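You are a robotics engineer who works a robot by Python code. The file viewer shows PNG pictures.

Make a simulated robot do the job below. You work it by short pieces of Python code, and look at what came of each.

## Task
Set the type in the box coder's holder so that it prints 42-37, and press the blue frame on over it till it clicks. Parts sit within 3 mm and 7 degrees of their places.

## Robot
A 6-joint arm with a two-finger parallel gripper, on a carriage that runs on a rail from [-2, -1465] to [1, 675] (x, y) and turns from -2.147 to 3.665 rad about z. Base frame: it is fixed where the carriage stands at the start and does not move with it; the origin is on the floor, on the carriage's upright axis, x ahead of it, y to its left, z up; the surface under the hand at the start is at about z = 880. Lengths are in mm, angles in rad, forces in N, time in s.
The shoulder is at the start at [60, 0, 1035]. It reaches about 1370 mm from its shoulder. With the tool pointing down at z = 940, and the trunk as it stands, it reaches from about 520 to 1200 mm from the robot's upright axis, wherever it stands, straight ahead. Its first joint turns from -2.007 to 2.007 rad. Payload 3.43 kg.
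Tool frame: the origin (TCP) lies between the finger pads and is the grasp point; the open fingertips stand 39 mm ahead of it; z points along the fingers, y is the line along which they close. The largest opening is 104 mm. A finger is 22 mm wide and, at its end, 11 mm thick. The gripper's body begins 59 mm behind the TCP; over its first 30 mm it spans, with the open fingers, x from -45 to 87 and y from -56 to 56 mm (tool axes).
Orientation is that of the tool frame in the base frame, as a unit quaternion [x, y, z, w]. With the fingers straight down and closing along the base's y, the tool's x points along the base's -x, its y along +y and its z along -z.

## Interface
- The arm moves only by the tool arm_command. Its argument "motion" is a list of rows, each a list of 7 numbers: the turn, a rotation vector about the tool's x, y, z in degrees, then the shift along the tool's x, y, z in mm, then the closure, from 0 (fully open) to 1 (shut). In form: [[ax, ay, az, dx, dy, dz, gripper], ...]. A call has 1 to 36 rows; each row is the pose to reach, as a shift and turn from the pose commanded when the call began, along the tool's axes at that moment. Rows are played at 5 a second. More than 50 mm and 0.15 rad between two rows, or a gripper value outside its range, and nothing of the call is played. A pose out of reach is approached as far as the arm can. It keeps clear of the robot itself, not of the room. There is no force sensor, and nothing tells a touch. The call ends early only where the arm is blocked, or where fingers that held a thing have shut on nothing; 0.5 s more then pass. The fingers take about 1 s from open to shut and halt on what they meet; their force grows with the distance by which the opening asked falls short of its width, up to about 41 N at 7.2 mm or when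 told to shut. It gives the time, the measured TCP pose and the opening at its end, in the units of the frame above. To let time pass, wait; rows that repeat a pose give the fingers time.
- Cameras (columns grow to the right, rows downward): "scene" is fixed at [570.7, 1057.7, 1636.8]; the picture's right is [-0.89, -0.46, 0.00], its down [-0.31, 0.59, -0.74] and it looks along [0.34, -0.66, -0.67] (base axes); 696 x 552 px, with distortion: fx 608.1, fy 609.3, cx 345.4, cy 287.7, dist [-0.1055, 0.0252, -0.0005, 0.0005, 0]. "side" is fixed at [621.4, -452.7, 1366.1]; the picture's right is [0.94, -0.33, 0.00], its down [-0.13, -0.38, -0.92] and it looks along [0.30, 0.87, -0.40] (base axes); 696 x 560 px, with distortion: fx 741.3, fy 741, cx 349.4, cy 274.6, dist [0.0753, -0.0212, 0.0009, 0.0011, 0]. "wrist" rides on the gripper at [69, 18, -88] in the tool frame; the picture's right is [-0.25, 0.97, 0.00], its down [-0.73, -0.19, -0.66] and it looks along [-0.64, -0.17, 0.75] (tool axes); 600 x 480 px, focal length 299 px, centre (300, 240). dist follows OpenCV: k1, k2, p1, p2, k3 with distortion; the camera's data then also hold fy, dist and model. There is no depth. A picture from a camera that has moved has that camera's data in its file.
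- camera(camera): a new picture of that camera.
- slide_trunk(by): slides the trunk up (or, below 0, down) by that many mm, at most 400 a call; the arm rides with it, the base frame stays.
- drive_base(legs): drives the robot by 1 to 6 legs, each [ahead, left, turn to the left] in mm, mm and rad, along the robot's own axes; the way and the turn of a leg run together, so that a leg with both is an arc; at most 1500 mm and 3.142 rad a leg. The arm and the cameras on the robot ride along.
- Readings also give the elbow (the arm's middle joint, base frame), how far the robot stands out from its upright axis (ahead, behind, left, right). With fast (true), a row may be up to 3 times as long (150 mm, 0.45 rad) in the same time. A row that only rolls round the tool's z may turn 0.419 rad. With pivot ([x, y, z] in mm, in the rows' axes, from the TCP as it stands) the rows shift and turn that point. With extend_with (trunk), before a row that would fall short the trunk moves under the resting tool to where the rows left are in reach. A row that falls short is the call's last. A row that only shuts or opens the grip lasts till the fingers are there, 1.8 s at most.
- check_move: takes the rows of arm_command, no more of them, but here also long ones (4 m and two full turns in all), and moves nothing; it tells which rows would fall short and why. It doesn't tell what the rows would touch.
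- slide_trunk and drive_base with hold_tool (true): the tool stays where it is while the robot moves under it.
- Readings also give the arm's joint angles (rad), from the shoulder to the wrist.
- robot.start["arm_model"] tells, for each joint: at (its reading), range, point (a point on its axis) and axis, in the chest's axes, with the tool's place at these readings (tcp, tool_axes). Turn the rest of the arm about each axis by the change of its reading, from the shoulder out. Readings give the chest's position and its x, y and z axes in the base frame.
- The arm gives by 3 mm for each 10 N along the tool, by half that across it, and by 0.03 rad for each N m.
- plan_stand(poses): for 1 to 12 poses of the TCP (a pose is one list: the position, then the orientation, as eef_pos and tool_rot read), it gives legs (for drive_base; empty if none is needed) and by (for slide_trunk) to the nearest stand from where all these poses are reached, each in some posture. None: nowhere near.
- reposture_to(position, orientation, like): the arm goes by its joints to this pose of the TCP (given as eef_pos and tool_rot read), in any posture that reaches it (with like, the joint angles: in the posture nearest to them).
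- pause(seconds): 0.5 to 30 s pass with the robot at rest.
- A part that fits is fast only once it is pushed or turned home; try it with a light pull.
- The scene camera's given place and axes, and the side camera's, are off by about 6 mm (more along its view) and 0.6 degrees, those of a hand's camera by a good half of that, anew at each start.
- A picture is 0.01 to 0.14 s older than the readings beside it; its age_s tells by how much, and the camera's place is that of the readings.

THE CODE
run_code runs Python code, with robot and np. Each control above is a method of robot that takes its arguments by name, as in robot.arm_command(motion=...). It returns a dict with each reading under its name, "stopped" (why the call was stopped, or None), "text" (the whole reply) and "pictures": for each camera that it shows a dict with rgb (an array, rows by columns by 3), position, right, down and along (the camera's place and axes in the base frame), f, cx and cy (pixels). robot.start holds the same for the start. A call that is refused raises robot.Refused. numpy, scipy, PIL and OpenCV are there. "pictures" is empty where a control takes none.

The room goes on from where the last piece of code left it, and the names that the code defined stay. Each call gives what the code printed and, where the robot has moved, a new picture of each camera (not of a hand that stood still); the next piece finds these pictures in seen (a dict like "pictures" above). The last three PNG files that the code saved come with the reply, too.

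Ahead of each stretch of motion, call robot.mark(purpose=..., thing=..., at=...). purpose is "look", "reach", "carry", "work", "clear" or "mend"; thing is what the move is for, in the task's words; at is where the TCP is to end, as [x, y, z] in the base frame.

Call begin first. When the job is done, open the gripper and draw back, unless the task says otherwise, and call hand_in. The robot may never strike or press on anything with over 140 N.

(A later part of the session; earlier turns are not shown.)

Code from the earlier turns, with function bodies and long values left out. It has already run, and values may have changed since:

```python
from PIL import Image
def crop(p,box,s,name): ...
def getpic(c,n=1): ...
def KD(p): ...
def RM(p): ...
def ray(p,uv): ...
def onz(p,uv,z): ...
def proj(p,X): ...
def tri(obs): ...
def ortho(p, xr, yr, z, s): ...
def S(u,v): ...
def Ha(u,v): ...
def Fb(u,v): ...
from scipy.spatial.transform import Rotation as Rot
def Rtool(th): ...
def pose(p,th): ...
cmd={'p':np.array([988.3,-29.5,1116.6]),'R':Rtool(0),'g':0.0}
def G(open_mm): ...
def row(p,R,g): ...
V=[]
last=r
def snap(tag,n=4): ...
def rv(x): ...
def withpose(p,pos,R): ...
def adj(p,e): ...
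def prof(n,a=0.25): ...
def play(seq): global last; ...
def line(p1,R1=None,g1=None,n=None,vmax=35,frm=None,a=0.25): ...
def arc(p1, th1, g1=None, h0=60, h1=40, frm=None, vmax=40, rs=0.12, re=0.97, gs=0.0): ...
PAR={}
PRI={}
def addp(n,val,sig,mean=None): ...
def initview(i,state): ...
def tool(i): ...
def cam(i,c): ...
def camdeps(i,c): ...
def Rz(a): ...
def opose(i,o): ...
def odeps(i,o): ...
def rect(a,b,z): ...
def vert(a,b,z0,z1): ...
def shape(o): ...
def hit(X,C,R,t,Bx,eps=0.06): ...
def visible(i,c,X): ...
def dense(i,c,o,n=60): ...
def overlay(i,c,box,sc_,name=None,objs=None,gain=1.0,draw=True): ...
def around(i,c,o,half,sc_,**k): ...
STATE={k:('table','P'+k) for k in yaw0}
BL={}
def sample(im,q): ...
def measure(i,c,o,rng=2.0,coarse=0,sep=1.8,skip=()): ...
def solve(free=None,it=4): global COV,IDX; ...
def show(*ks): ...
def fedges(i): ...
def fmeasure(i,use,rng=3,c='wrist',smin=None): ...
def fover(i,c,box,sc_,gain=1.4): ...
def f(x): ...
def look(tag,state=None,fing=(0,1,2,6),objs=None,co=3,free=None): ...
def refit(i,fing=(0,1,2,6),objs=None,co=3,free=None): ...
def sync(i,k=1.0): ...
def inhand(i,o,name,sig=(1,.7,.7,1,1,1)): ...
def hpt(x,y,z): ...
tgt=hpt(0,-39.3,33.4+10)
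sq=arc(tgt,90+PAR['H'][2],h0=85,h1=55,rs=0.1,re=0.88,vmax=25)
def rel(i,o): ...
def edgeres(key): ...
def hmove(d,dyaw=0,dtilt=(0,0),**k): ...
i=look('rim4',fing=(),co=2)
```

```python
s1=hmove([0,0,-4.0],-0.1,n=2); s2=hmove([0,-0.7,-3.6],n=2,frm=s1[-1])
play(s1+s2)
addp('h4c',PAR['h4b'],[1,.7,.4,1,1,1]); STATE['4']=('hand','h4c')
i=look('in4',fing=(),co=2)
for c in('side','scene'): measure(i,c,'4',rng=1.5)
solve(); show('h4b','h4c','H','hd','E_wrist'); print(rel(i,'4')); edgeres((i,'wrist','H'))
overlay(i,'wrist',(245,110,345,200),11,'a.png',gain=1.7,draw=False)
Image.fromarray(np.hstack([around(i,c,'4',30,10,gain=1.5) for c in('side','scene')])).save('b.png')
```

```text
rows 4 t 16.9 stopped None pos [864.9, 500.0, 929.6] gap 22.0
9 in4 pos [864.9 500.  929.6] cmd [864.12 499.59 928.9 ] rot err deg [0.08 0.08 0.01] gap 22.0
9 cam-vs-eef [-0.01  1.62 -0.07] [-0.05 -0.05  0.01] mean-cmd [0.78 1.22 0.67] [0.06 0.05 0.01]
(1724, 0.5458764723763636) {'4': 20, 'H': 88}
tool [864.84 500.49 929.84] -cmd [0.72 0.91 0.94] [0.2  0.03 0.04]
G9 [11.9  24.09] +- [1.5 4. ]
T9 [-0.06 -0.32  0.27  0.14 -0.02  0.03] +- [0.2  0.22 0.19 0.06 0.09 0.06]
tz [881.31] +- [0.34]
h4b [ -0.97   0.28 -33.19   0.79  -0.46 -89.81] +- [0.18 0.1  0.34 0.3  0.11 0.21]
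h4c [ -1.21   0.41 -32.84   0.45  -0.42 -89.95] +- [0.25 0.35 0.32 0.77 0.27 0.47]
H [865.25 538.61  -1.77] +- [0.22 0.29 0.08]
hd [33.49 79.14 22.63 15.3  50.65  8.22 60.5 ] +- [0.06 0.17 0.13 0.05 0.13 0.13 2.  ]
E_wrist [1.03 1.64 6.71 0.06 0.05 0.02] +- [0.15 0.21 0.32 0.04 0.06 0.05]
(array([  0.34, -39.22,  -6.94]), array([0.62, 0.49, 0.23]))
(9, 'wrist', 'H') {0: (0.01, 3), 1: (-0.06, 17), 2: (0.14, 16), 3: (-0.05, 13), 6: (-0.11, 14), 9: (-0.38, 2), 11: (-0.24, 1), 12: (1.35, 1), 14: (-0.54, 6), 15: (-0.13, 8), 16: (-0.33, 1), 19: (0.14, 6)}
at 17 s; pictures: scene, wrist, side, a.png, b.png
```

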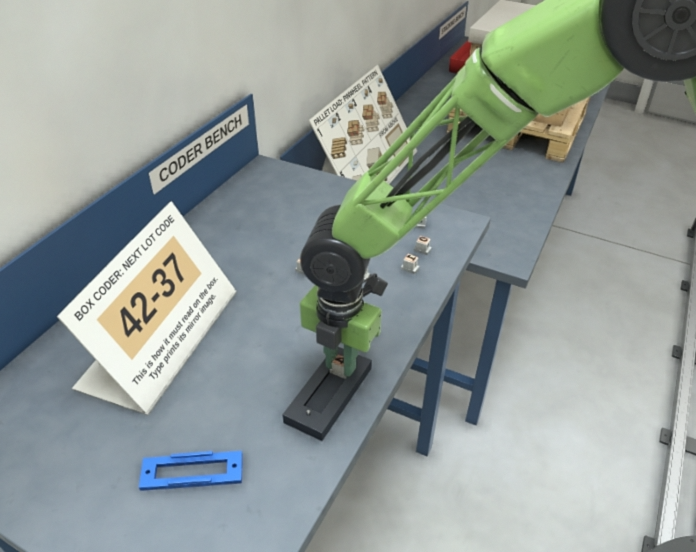

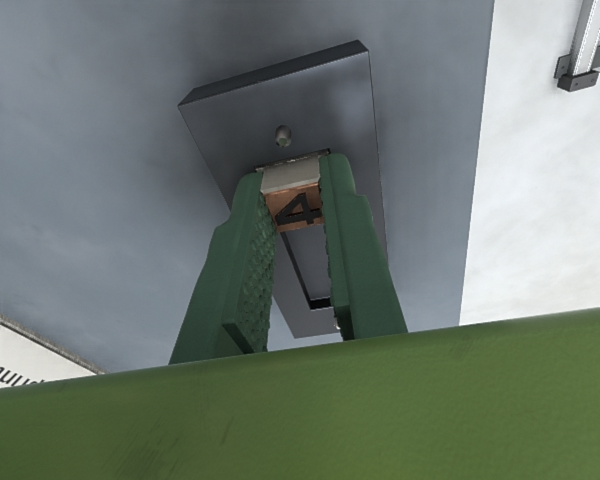

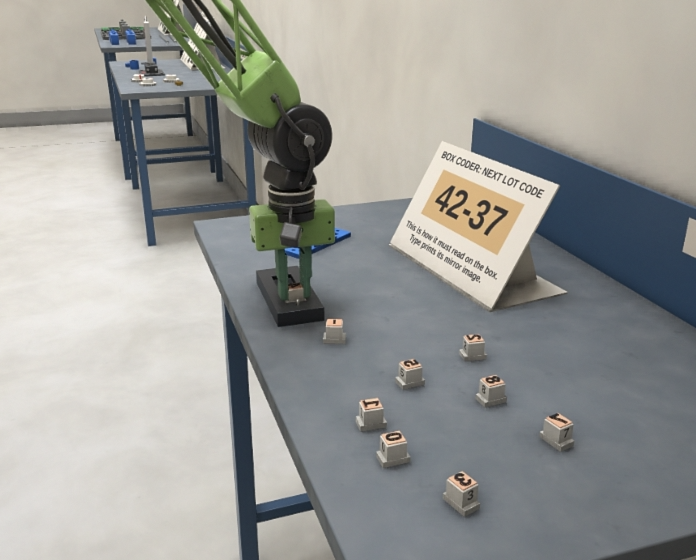

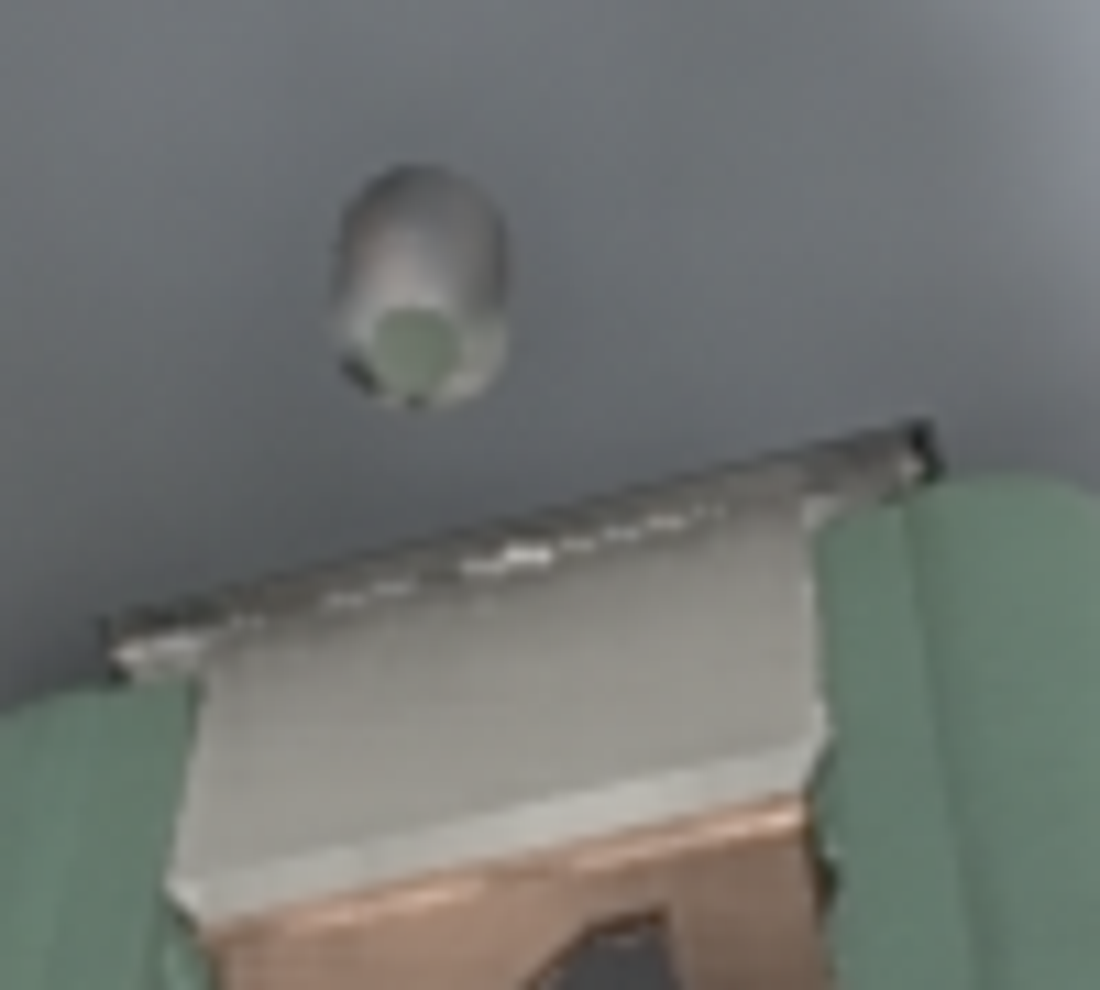

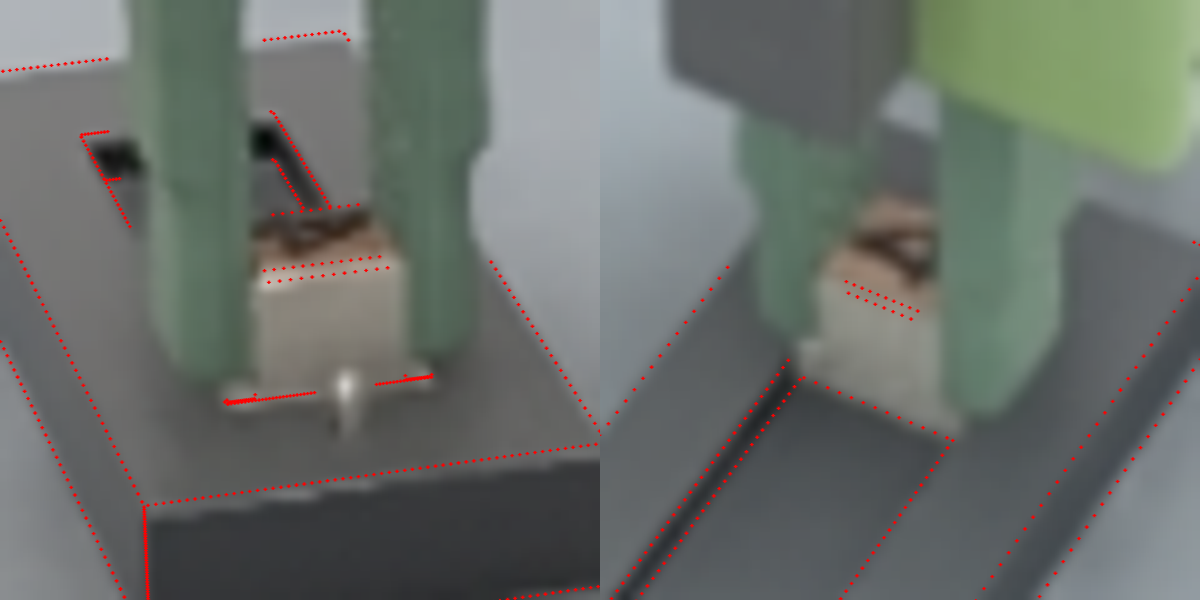

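```python
_measure=measure
def measure(i,c,o,rng=2.0,coarse=0,sep=1.8,skip=()):
    if o=='H' and c=='wrist': skip=tuple(skip)+tuple(range(4,12))
    return _measure(i,c,o,rng,coarse,sep,skip)
for k in range(3):
    for i in(7,8,9):
        measure(i,'wrist','H',rng=2); measure(i,'wrist','4',rng=1.5)
        if k:
            for c in('side','scene'): measure(i,c,'4',rng=1.5)
    if k:
        for c in('side','scene'): measure(0,c,'H',rng=2)
    print(solve())
show('h4b','h4c','H','hd','E_wrist','tz','T7','T8','T9','pd')
for i in(7,8,9): print(rel(i,'4'),tool(i)[1]-V[i]['cp']); edgeres((i,'wrist','H'))
edgeres((0,'side','H'));edgeres((0,'scene','H'))
Image.fromarray(np.hstack([around(9,c,'4',30,10,gain=1.5) for c in('side','scene')])).save('b.png')
overlay(9,'wrist',(170,30,400,350),4,'a.png',gain=1.7)
```

```text
(1676, 0.511811667726573)
(1674, 0.5115404635051155)
(1677, 0.511056432751621)
h4b [ -0.91   0.28 -33.29   0.79  -0.28 -89.83] +- [0.18 0.1  0.34 0.3  0.11 0.21]
h4c [ -1.16   0.43 -32.85   0.45  -0.3  -89.97] +- [0.25 0.35 0.32 0.77 0.27 0.47]
H [865.64 539.64  -1.76] +- [0.22 0.29 0.08]
hd [34.   79.88 20.5  15.5  50.95  8.05 60.5 ] +- [0.07 0.17 0.18 0.05 0.12 0.13 2.  ]
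E_wrist [ 1.24  1.98  6.66 -0.08  0.13  0.04] +- [0.15 0.21 0.31 0.04 0.06 0.05]
tz [881.41] +- [0.34]
T7 [-0.29  0.39  0.49 -0.02 -0.06 -0.04] +- [0.21 0.22 0.2  0.07 0.09 0.06]
T8 [-0.2  -0.2   0.2  -0.02 -0.1  -0.08] +- [0.21 0.22 0.19 0.06 0.09 0.06]
T9 [ 0.06 -0.36 -0.1   0.   -0.04  0.03] +- [0.2  0.22 0.19 0.06 0.09 0.06]
pd [15.14  9.9  11.13  6.51 24.73  9.88  9.17 26.3 ] +- [0.02 0.02 0.02 0.05 0.05 0.02 0.02 0.05]
(array([ -0.56, -40.32,  11.66]), array([ 0.31,  0.74, -0.26])) [0.2  0.14 1.07]
(7, 'wrist', 'H') {0: (0.06, 3), 1: (-0.2, 16), 2: (-0.0, 14), 3: (-0.04, 12), 12: (1.02, 1), 13: (0.62, 1), 14: (0.05, 5), 15: (-0.12, 6), 16: (-0.19, 1), 19: (0.24, 5)}
(array([ -0.17, -40.13,   2.65]), array([0.29, 0.71, 0.26])) [0.37 0.14 1.35]
(8, 'wrist', 'H') {0: (0.08, 3), 1: (-0.19, 16), 2: (-0.02, 15), 3: (0.06, 12), 12: (1.07, 1), 13: (0.93, 1), 14: (0.23, 6), 15: (-0.15, 7), 16: (-0.19, 1), 19: (0.27, 5)}
(array([  0.09, -40.32,  -5.3 ]), array([0.36, 0.47, 0.2 ])) [0.84 0.86 0.57]
(9, 'wrist', 'H') {0: (-0.01, 3), 1: (-0.04, 17), 2: (0.07, 16), 3: (-0.04, 12), 12: (0.99, 1), 14: (-0.61, 6), 15: (-0.21, 7), 16: (-0.3, 1), 19: (0.2, 6)}
(0, 'side', 'H') {0: (-0.16, 2), 1: (0.39, 4), 2: (-0.29, 3), 3: (0.04, 4), 5: (-0.14, 4), 6: (-0.51, 3), 9: (0.35, 1), 10: (-0.03, 1), 11: (0.31, 1), 12: (0.32, 1), 13: (0.01, 2), 14: (0.7, 2), 15: (-0.03, 2), 16: (-0.58, 1), 19: (-0.08, 2)}
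(0, 'scene', 'H') {0: (-0.17, 3), 1: (-0.01, 7), 2: (-0.07, 3), 3: (0.03, 7), 4: (-0.13, 3), 5: (-0.0, 7), 8: (-0.18, 1), 11: (-0.12, 1), 12: (0.34, 2), 13: (-0.09, 4), 14: (0.51, 1), 15: (-0.05, 4), 18: (-0.28, 1), 19: (-0.13, 4)}
at 17 s; pictures: b.png, a.png
```

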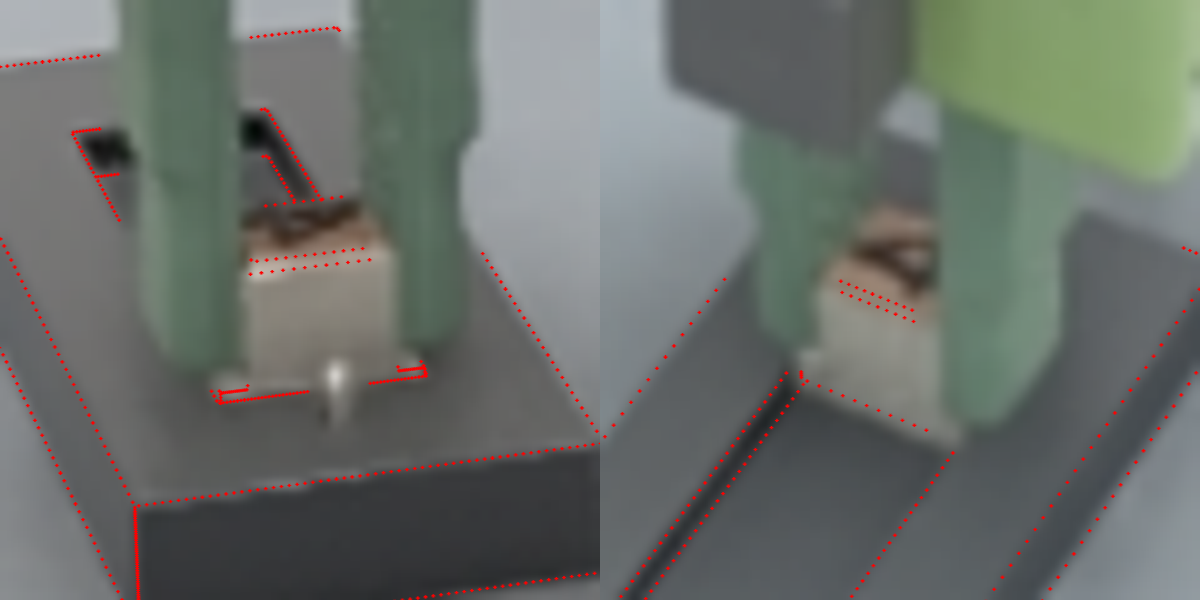

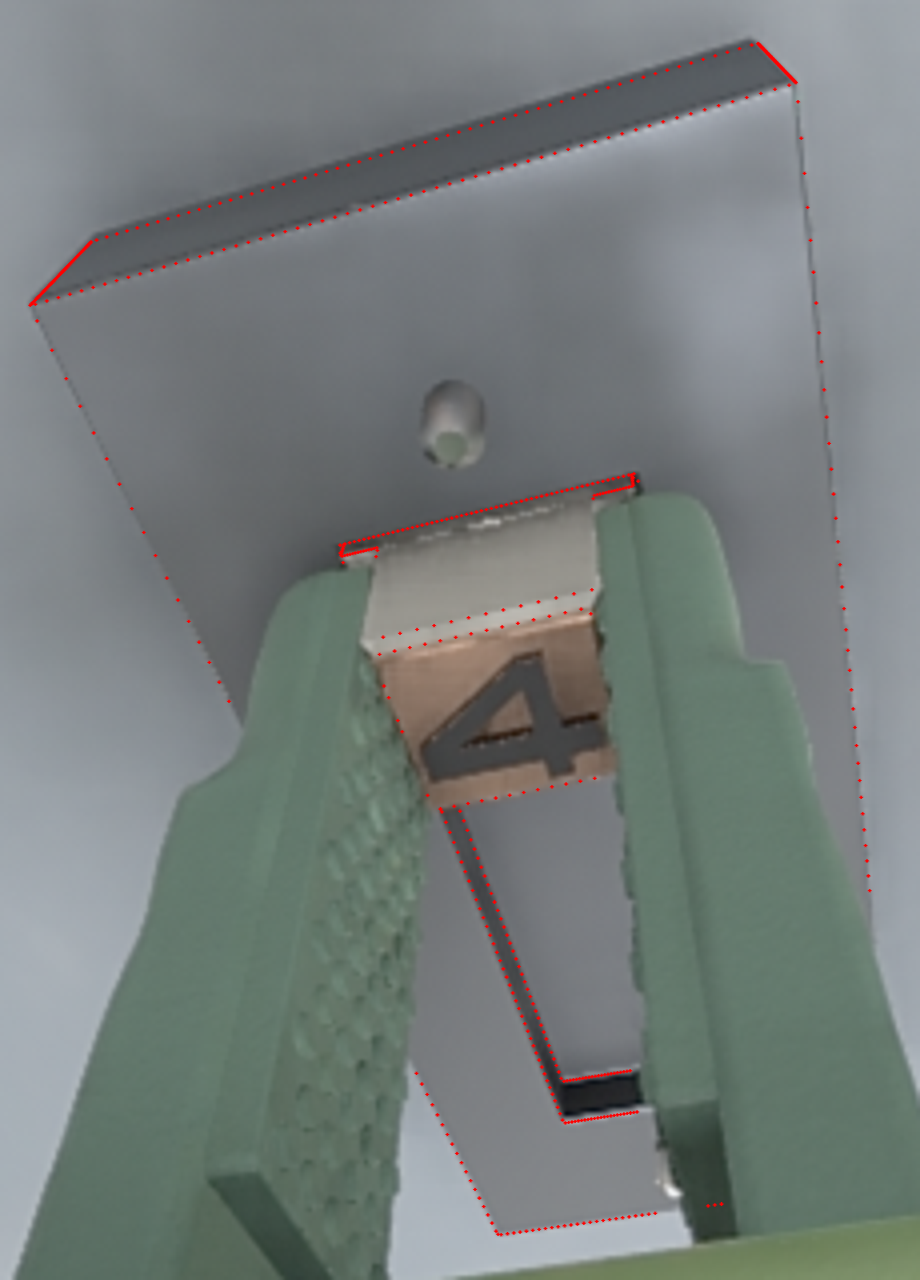

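```python
def placed(i,o):
    x,r_=rel(i,o); addp('S'+o,[x[0],x[1],r_[2]],[2,2,3]); STATE[o]=('holder','S'+o)
def gpose(o,z,off=2.5):
    x,y,ph=PAR[STATE[o][1]]; return np.array([x,y,z])+Rz(ph)@[0,off,0],ph
fl=lambda p:[round(float(a),1) for a in p]
def release_and_reach(prev,o,side_,down):
    if down: play(hmove([0,0,-down],n=1))
    robot.mark(purpose='clear',thing='type '+prev,at=fl(cmd['p']+[0,0,28]))
    s0=[(cmd['p'],cmd['R'],G(32))]; s1=hmove([0,0,28],n=3,frm=s0[-1]); play(s0+s1)
    p,ph=gpose(o,951)
    robot.mark(purpose='reach',thing='type '+o,at=fl(gpose(o,915.8)[0]))
    play(arc(p,ph+side_*90,G(46),h0=45,h1=55,vmax=38,rs=0.06,re=0.92))
placed(9,'4'); cmd['p']=cmd['p']+[0.4,0.2,0.5]
release_and_reach('4','2',1,1.2)
addp('P2b',PAR['P2'],[10,10,20]); STATE['2']=('table','P2b')
i=look('over2'); show('P2','P2b')
for c in('side','scene'): measure(i,c,'4',rng=1.5); measure(i,c,'H',rng=1.5)
solve(); show('S4','hd')
Image.fromarray(fover(i,'wrist',(190,80,410,260),5,gain=1)).save('a.png')
Image.fromarray(np.hstack([around(i,c,'4',30,10,gain=1.3) for c in('side','scene')])).save('b.png')
```

```text
rows 1 t 17.3 stopped None pos [864.9, 500.0, 929.4] gap 22.0
rows 4 t 18.7 stopped None pos [863.7, 499.9, 956.2] gap 32.0
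rows 10 t 21.1 stopped None pos [1048.6, 299.3, 951.3] gap 45.9
10 over2 pos [1048.6  299.3  951.3] cmd [1048.65  299.12  951.  ] rot err deg [ 0.15 -0.17  0.17] gap 45.9
10 cam-vs-eef [ 0.01 -1.37 -1.48] [-0.09 -0.14 -0.02] mean-cmd [-0.04 -0.5  -0.44] [ 0.11 -0.24  0.16]
(1747, 0.5175434015599703) {'-': 6, '2': 52}
tool [1048.69  298.97  950.38] -cmd [ 0.04 -0.15 -0.62] [ 0.2  -0.25  0.09]
G10 [23.79 28.41] +- [0.16 0.51]
T10 [ 0.09  0.35 -0.18  0.09 -0.01 -0.07] +- [0.28 0.33 0.23 0.08 0.08 0.09]
tz [881.36] +- [0.33]
P2 [1048.33  296.51   -8.38] +- [0.21 0.21 0.23]
P2b [1048.28  296.42   -8.11] +- [0.29 0.3  0.2 ]
S4 [  1.36 -41.18   1.06] +- [0.19 0.32 1.21]
hd [33.99 79.9  20.71 15.5  50.96  7.99 60.5 ] +- [0.06 0.14 0.15 0.04 0.11 0.12 2.  ]
at 21 s; pictures: scene, wrist, side, a.png, b.png
```

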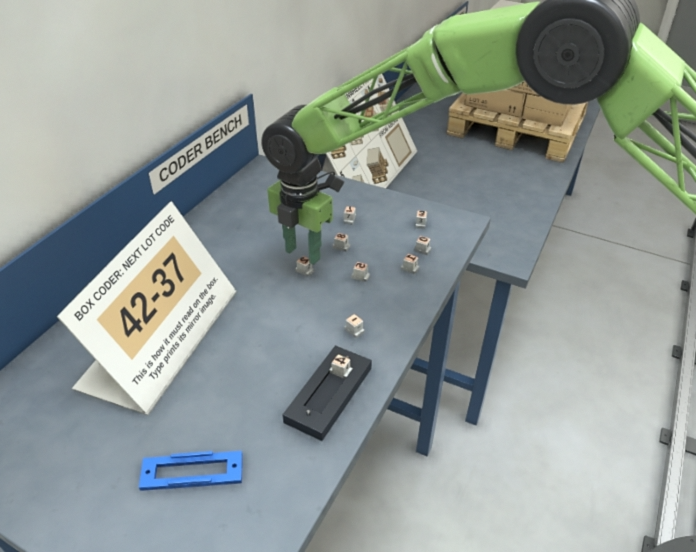

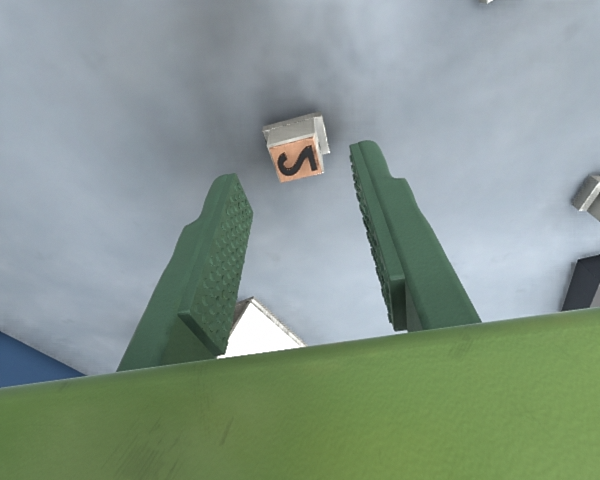

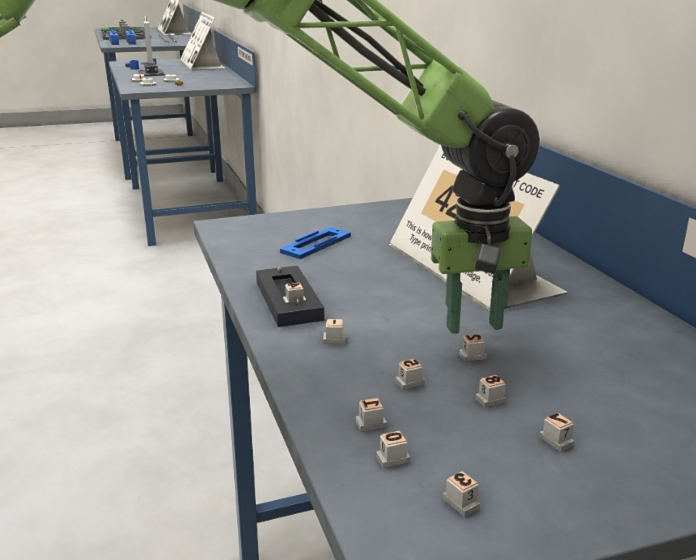

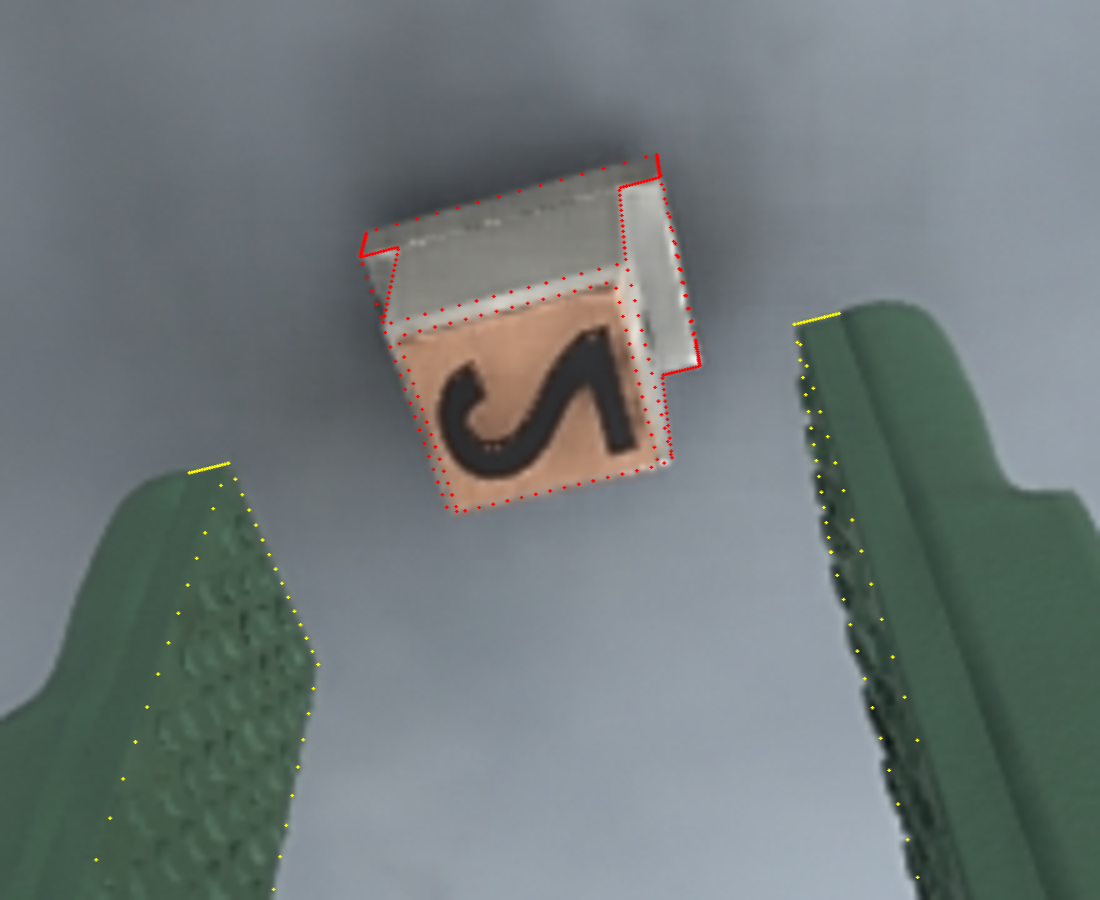

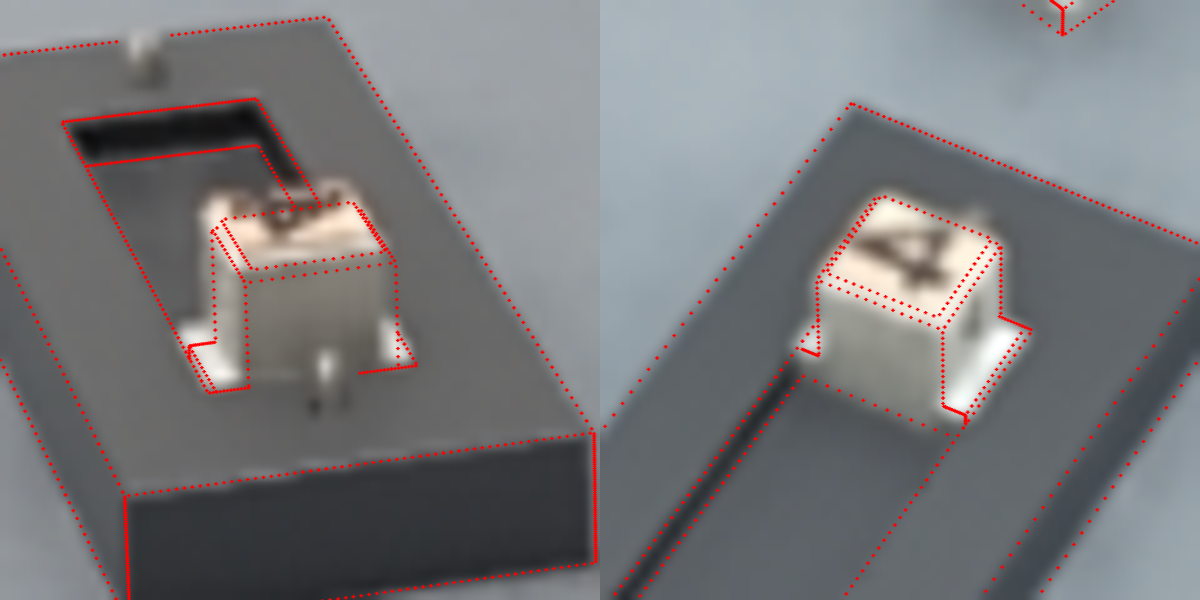

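```python
addp('sz',5.8,.5)
_opose=opose; _odeps=odeps
def opose(i,o):
    kind,n=V[i]['state'][o]
    if kind=='holder': x=PAR[n]; return Rz(PAR['H'][2]+x[2]),hpt(x[0],x[1],-PAR['sz'][0])
    return _opose(i,o)
def odeps(i,o): return _odeps(i,o)+(['sz'] if V[i]['state'][o][0]=='holder' else [])
PAR['S4'][:]=PRI['S4'][0]
for k in range(2):
    for c in('side','scene'): measure(10,c,'4',rng=1.5)
    solve()
show('S4','sz')
def grasp(o,side_,off=2.5):
    i=len(V)-1; sync(i)
    tgt,ph=gpose(o,916.0,off)
    robot.mark(purpose='reach',thing='type '+o,at=fl(tgt))
    play(line(tgt,Rtool(ph+side_*90),vmax=10))
    old=PAR[STATE[o][1]].copy(); n='P%s_%d'%(o,i); addp(n,old,[10,10,20]); STATE[o]=('table',n)
    i=look('at'+o,fing=(),objs=[o]); show(n)
    if abs(last['eef_pos'][2]-tgt[2])<2.5 and np.linalg.norm(PAR[n][:2]-old[:2])<1.3 and (i,'wrist',o) in BL and len(BL[(i,'wrist',o)][2])>30:
        play([(cmd['p'],cmd['R'],G(16))])
        inhand(i,o,'h'+o); return 20<last['finger_gap']<23.5
    return False
def carry(o,y,side_,h=3.0):
    x=PAR['h'+o]; th=PAR['H'][2]+side_*90
    tgt=hpt(0,y,h)-Rz(th)@(x[:3]+[0,0.3,0])
    robot.mark(purpose='carry',thing='type '+o,at=fl(tgt-[0,0,h+5.5]))
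    sq=arc(tgt+[0,0,24],th,h0=85,h1=40,rs=0.1,re=0.9,vmax=33)
    sq=sq[:-1]+line(tgt,Rtool(th),frm=sq[-2],n=4)
    play(sq)
    i=look('hover'+o,fing=(),co=2)
    for c in('side','scene'): measure(i,c,o,rng=1.5)
    solve(); show('h'+o,'H','hd','sz',*[s_[1] for s_ in STATE.values() if s_[0]=='holder']); print(rel(i,o)); edgeres((i,'wrist','H')); edgeres((i,'wrist',o))
    overlay(i,'wrist',(210,70,390,260),6,'a.png',gain=1.5)
    Image.fromarray(np.hstack([around(i,c,o,30,10,gain=1.3) for c in('side','scene')])).save('b.png')
    return i
if grasp('2',1): i=carry('2',-17,1)
```

```text
S4 [  0.64 -39.33   0.65] +- [0.18 0.33 1.05]
sz [5.66] +- [0.3]
rows 5 t 22.4 stopped None pos [1049.0, 299.5, 917.2] gap 45.9
11 at2 pos [1049.   299.5  917.2] cmd [1048.65  298.88  916.  ] rot err deg [ 0.15 -0.17 -0.05] gap 45.9
11 cam-vs-eef [-1.42 -0.22  1.03] [-0.16 -0.11 -0.11] mean-cmd [-0.36  0.51  1.72] [ 0.07 -0.23 -0.11]
(1891, 0.5064246742951276) {'2': 51}
tool [1048.29  299.39  916.55] -cmd [-0.36  0.51  0.55] [ 0.12 -0.2  -0.11]
G11 [23.85 28.44] +- [1.5 4. ]
T11 [-0.   -0.   -1.17  0.05  0.03 -0.  ] +- [0.4  0.4  0.21 0.08 0.09 0.1 ]
tz [881.49] +- [0.33]
P2_10 [1048.42  296.78   -8.18] +- [0.41 0.43 0.2 ]
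rows 1 t 23.7 stopped None pos [1048.2, 299.3, 916.4] gap 22.2
expected in hand [ -2.66  -0.39 -35.05] -89.93293368929564
rows 16 t 27.4 stopped None pos [864.2, 524.4, 941.2] gap 22.2
12 hover2 pos [864.2 524.4 941.2] cmd [865.5  525.16 940.24] rot err deg [ 0.16 -0.16 -0.32] gap 22.2
12 cam-vs-eef [ 0.96  0.89 -0.63] [-0.28 -0.15 -0.05] mean-cmd [-0.82 -0.31  0.64] [ 0.02 -0.24 -0.34]
(2051, 0.5500296154371858) {'4': 66, '2': 25, 'H': 66, 'F': 3}
tool [865.01 524.97 941.4 ] -cmd [-0.48 -0.19  1.16] [ 0.05 -0.24 -0.42]
G12 [12.   24.12] +- [1.5 4. ]
T12 [ 0.33  0.13  0.52  0.03 -0.   -0.08] +- [0.19 0.2  0.16 0.05 0.08 0.05]
tz [881.27] +- [0.31]
h2 [ -2.21   0.24 -34.4    0.12  -0.03 -89.96] +- [0.24 0.13 0.35 0.27 0.25 0.32]
H [865.6  539.58  -1.72] +- [0.19 0.25 0.07]
hd [34.02 79.94 20.65 15.46 51.05  7.95 60.5 ] +- [0.06 0.13 0.14 0.04 0.09 0.11 2.  ]
sz [6.36] +- [0.17]
S4 [  0.17 -39.62  -0.34] +- [0.05 0.11 0.12]
(array([ -0.26, -16.8 ,   5.07]), array([ 0.08, -0.12, -0.45]))
(12, 'wrist', 'H') {0: (-0.32, 3), 1: (-0.25, 19), 2: (0.14, 4), 3: (-0.03, 17), 12: (0.74, 2), 13: (1.13, 6), 14: (-0.17, 6), 15: (-0.33, 4), 16: (-0.14, 2), 19: (0.11, 3)}
(12, 'wrist', '2') {2: (-0.19, 1), 4: (-0.07, 1), 9: (1.47, 1), 13: (-0.14, 1), 17: (0.54, 1), 20: (0.04, 7), 22: (0.0, 5), 23: (-0.06, 1), 24: (-0.06, 6), 25: (-0.16, 1)}
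at 27 s; pictures: scene, wrist, side, a.png, b.png
```

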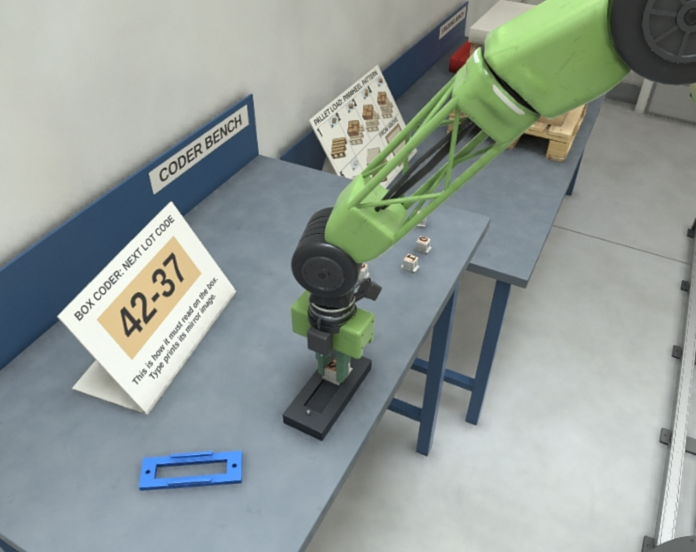

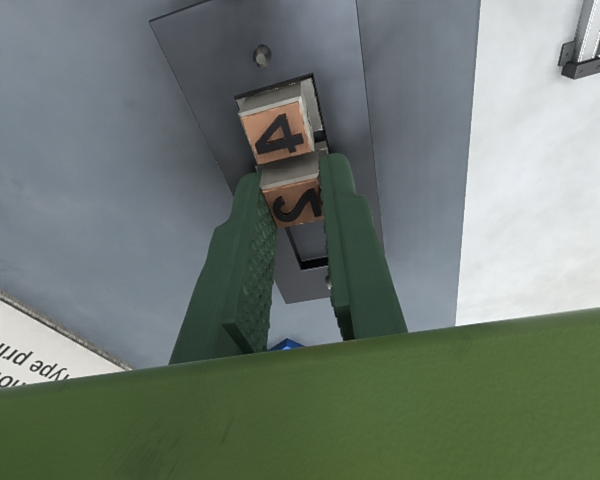

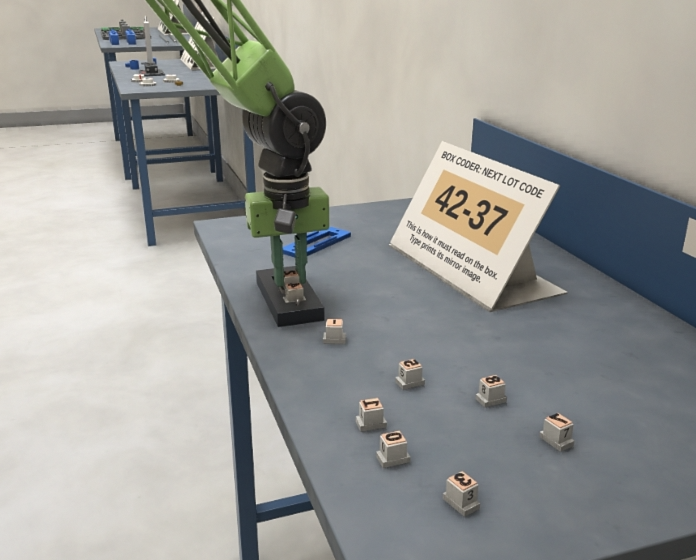

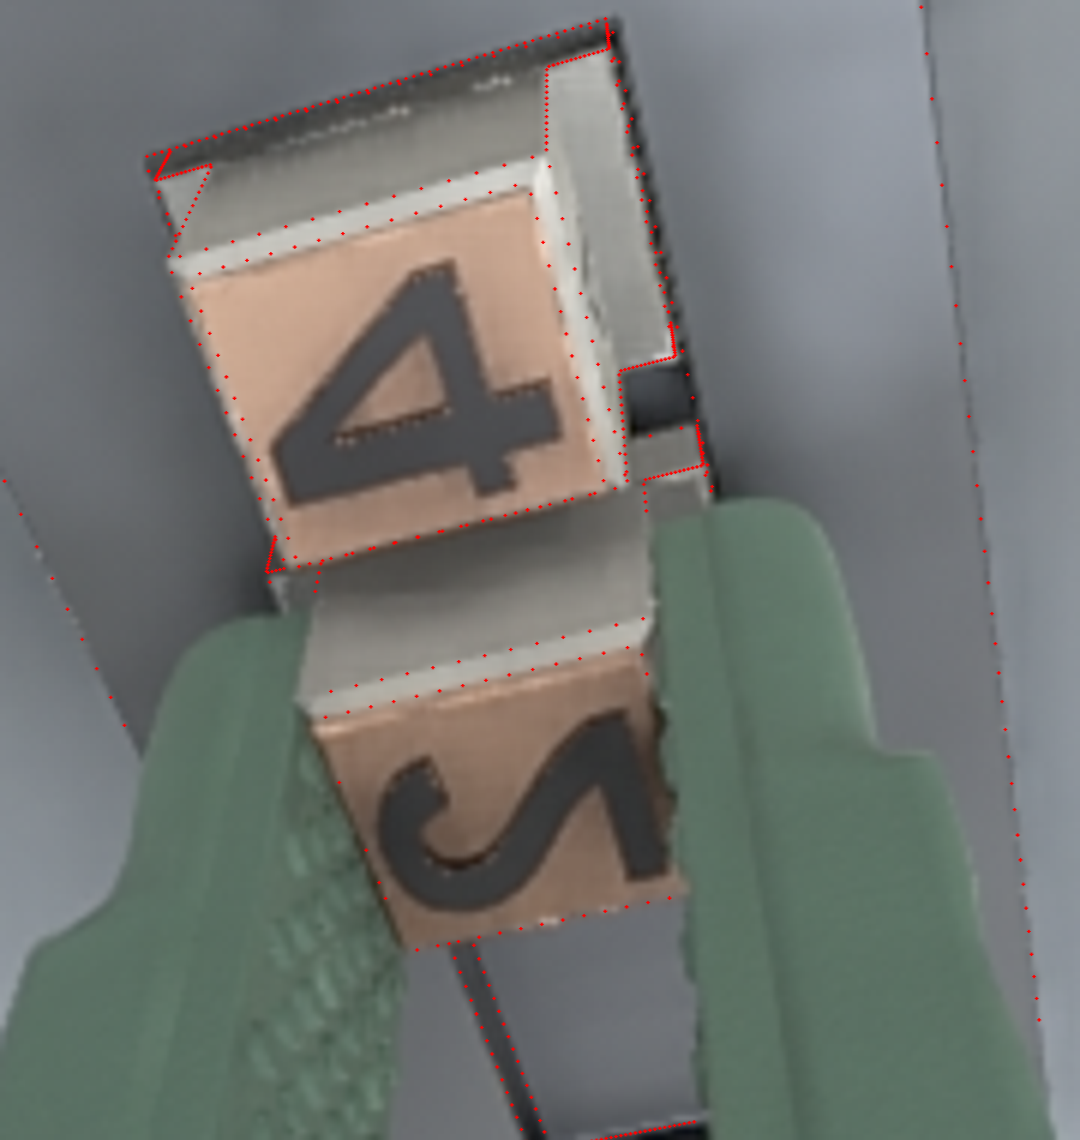

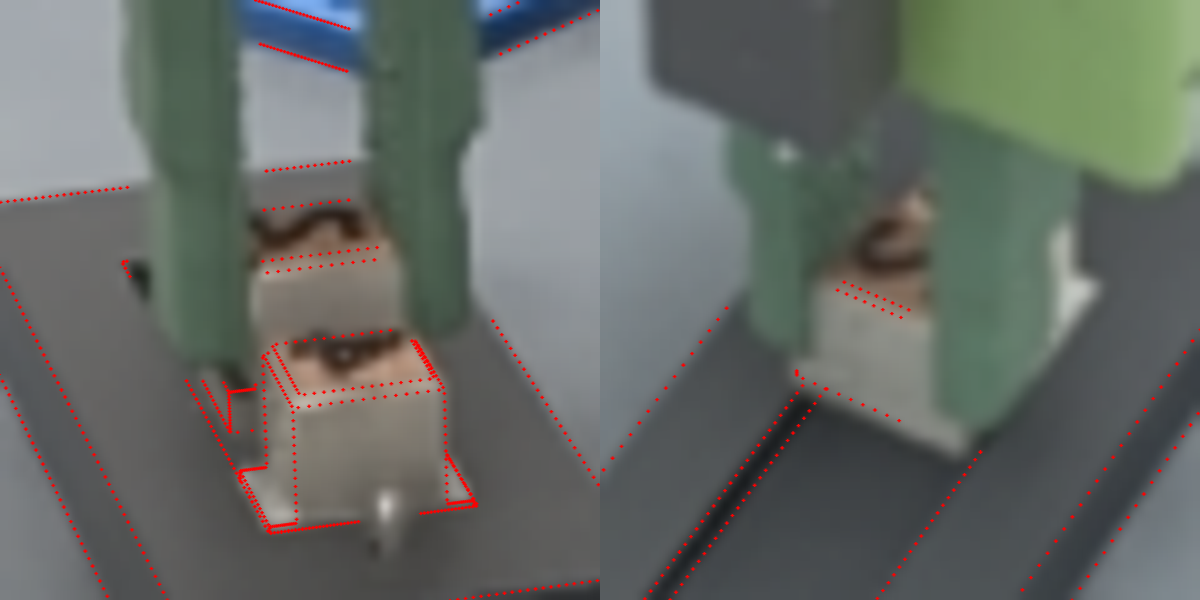

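```python
def seatlook(o,name):
    old=STATE[o][1]; addp(name,PAR[old],[.7,.5,.3,1,1,1]); STATE[o]=('hand',name)
    i=len(V)
    for k,s_ in list(STATE.items()):
        if s_[0]=='holder': n='S%s_%d'%(k,i); addp(n,PAR[s_[1]],[.5,1.5,1]); STATE[k]=('holder',n)
    i=look('in'+o,fing=(),co=2)
    show(old,name,'H','hd','sz',*[s_[1] for s_ in STATE.values() if s_[0]=='holder']); print(rel(i,o))
    overlay(i,'wrist',(210,70,390,260),6,'a.png',gain=1.5)
    return i
s1=hmove([0.15,0,-8],0.35,n=3); s2=hmove([0,-3.9,-2.2],n=3,frm=s1[-1])
play(s1+s2)
i=seatlook('2','h2c')
```

```text
rows 6 t 29.0 stopped None pos [865.2, 522.4, 930.3] gap 22.2
13 in2 pos [865.2 522.4 930.3] cmd [865.53 521.25 930.04] rot err deg [ 0.24 -0.08 -0.18] gap 22.2
13 cam-vs-eef [ 0.14 -1.17  0.73] [-0.1  -0.06  0.1 ] mean-cmd [-0.26  0.56  0.62] [ 0.19 -0.11 -0.13]
(2190, 0.5679824796997558) {'4': 51, '2': 22, 'H': 66}
tool [865.24 521.44 931.32] -cmd [-0.29  0.18  1.28] [-0.   -0.23 -0.25]
G13 [12.   24.12] +- [1.5 4. ]
T13 [-0.03 -0.37  0.66 -0.2  -0.12 -0.11] +- [0.17 0.18 0.15 0.05 0.08 0.05]
tz [881.35] +- [0.28]
h2 [ -2.22   0.26 -34.3    0.09  -0.04 -89.99] +- [0.24 0.13 0.34 0.27 0.25 0.32]
h2c [ -1.69   0.05 -34.52  -0.65  -0.79 -90.69] +- [0.29 0.12 0.26 0.28 0.38 0.4 ]
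H [865.6  539.6   -1.72] +- [0.18 0.23 0.06]
hd [34.07 79.93 20.59 15.39 51.    7.85 60.5 ] +- [0.05 0.13 0.14 0.04 0.09 0.09 2.  ]
sz [6.37] +- [0.16]
S4_13 [  0.11 -39.55   0.18] +- [0.05 0.12 0.14]
(array([  0.27, -19.86,  -5.14]), array([ 0.8 , -0.88, -0.65]))
at 29 s; pictures: scene, wrist, side, a.png
```

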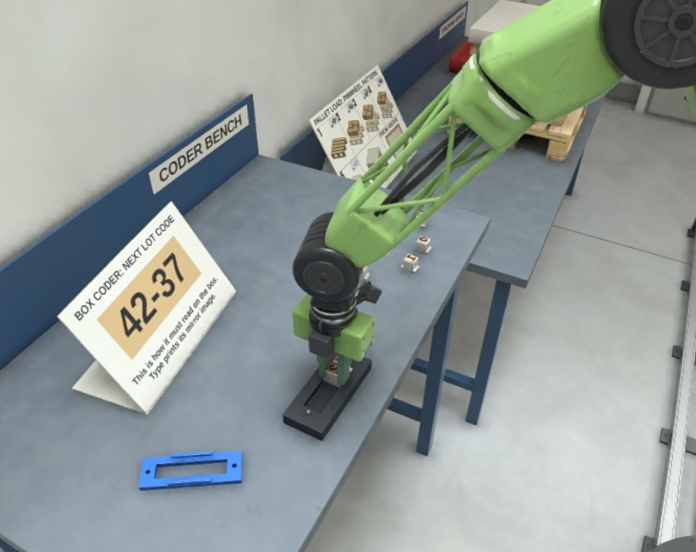

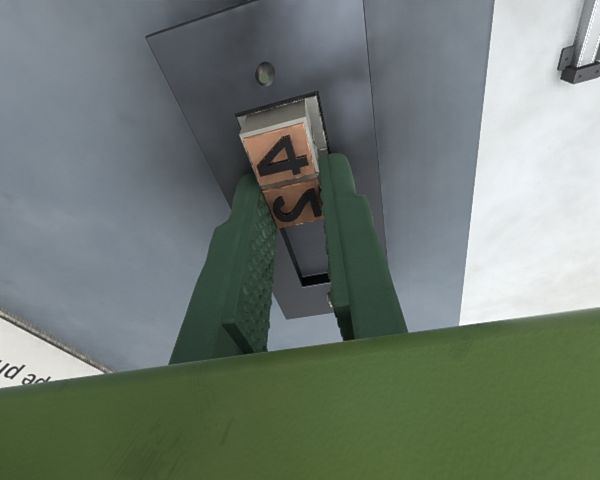

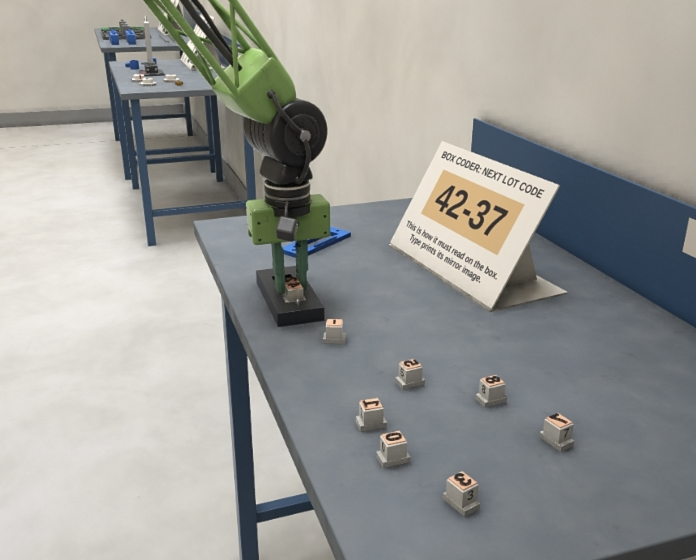

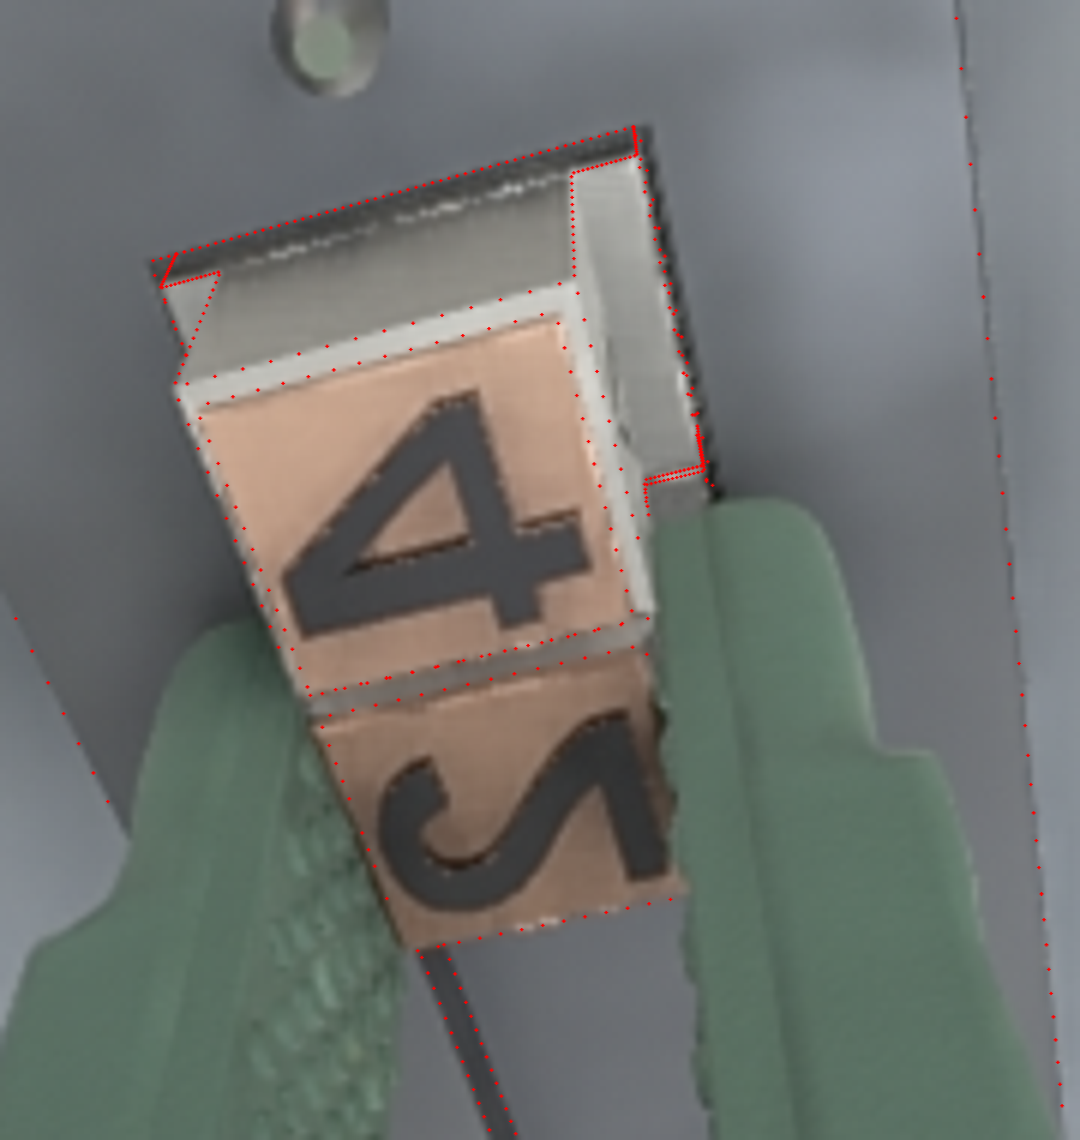

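```python
play(hmove([0,-1.1,-0.9],n=1))
placed(13,'2'); PAR['S2'][:]=[0,-21,0]; PRI['S2']=(PAR['S2'].copy(),np.array([.5,1.5,1])); addp('S4n',[0.1,-40.6,0],[.5,1.5,1]); STATE['4']=('holder','S4n')
release_and_reach('2','-',1,0)
addp('P-b',PAR['P-'],[10,10,20]); STATE['-']=('table','P-b')
i=look('over-'); show('P-','P-b','S4n','S2')
Image.fromarray(fover(i,'wrist',(190,80,410,360),4,gain=1)).save('a.png')
Image.fromarray(np.hstack([around(i,c,'2',30,10,gain=1.3) for c in('side','scene')])).save('b.png')
```

```text
rows 1 t 29.4 stopped None pos [865.0, 520.6, 929.5] gap 22.2
rows 4 t 31.0 stopped None pos [866.1, 520.8, 956.6] gap 32.0
rows 6 t 32.7 stopped None pos [892.2, 399.6, 952.0] gap 45.8
14 over- pos [892.2 399.6 952. ] cmd [892.66 399.17 951.  ] rot err deg [0.35 0.1  0.12] gap 45.8
14 cam-vs-eef [ 1.56  1.21 -1.17] [-0.19 -0.05 -0.01] mean-cmd [0.32 1.03 0.41] [0.25 0.08 0.11]
(2284, 0.5510538906988925) {'-': 51, '4': 4, '2': 4, 'H': 23}
tool [892.97 400.01 951.1 ] -cmd [0.31 0.84 0.1 ] [0.29 0.1  0.18]
G14 [23.85 28.46] +- [0.16 0.5 ]
T14 [-0.01 -0.2  -0.32  0.03  0.02  0.07] +- [0.19 0.23 0.19 0.07 0.08 0.06]
tz [881.39] +- [0.28]
P- [891.78 396.81 -20.47] +- [0.16 0.17 0.08]
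P-b [892.14 397.04 -20.4 ] +- [0.2  0.22 0.19]
S4n [  0.24 -40.29  -0.01] +- [0.11 0.35 0.79]
S2 [  0.13 -20.87  -0.09] +- [0.11 0.4  0.65]
at 33 s; pictures: scene, wrist, side, a.png, b.png
```

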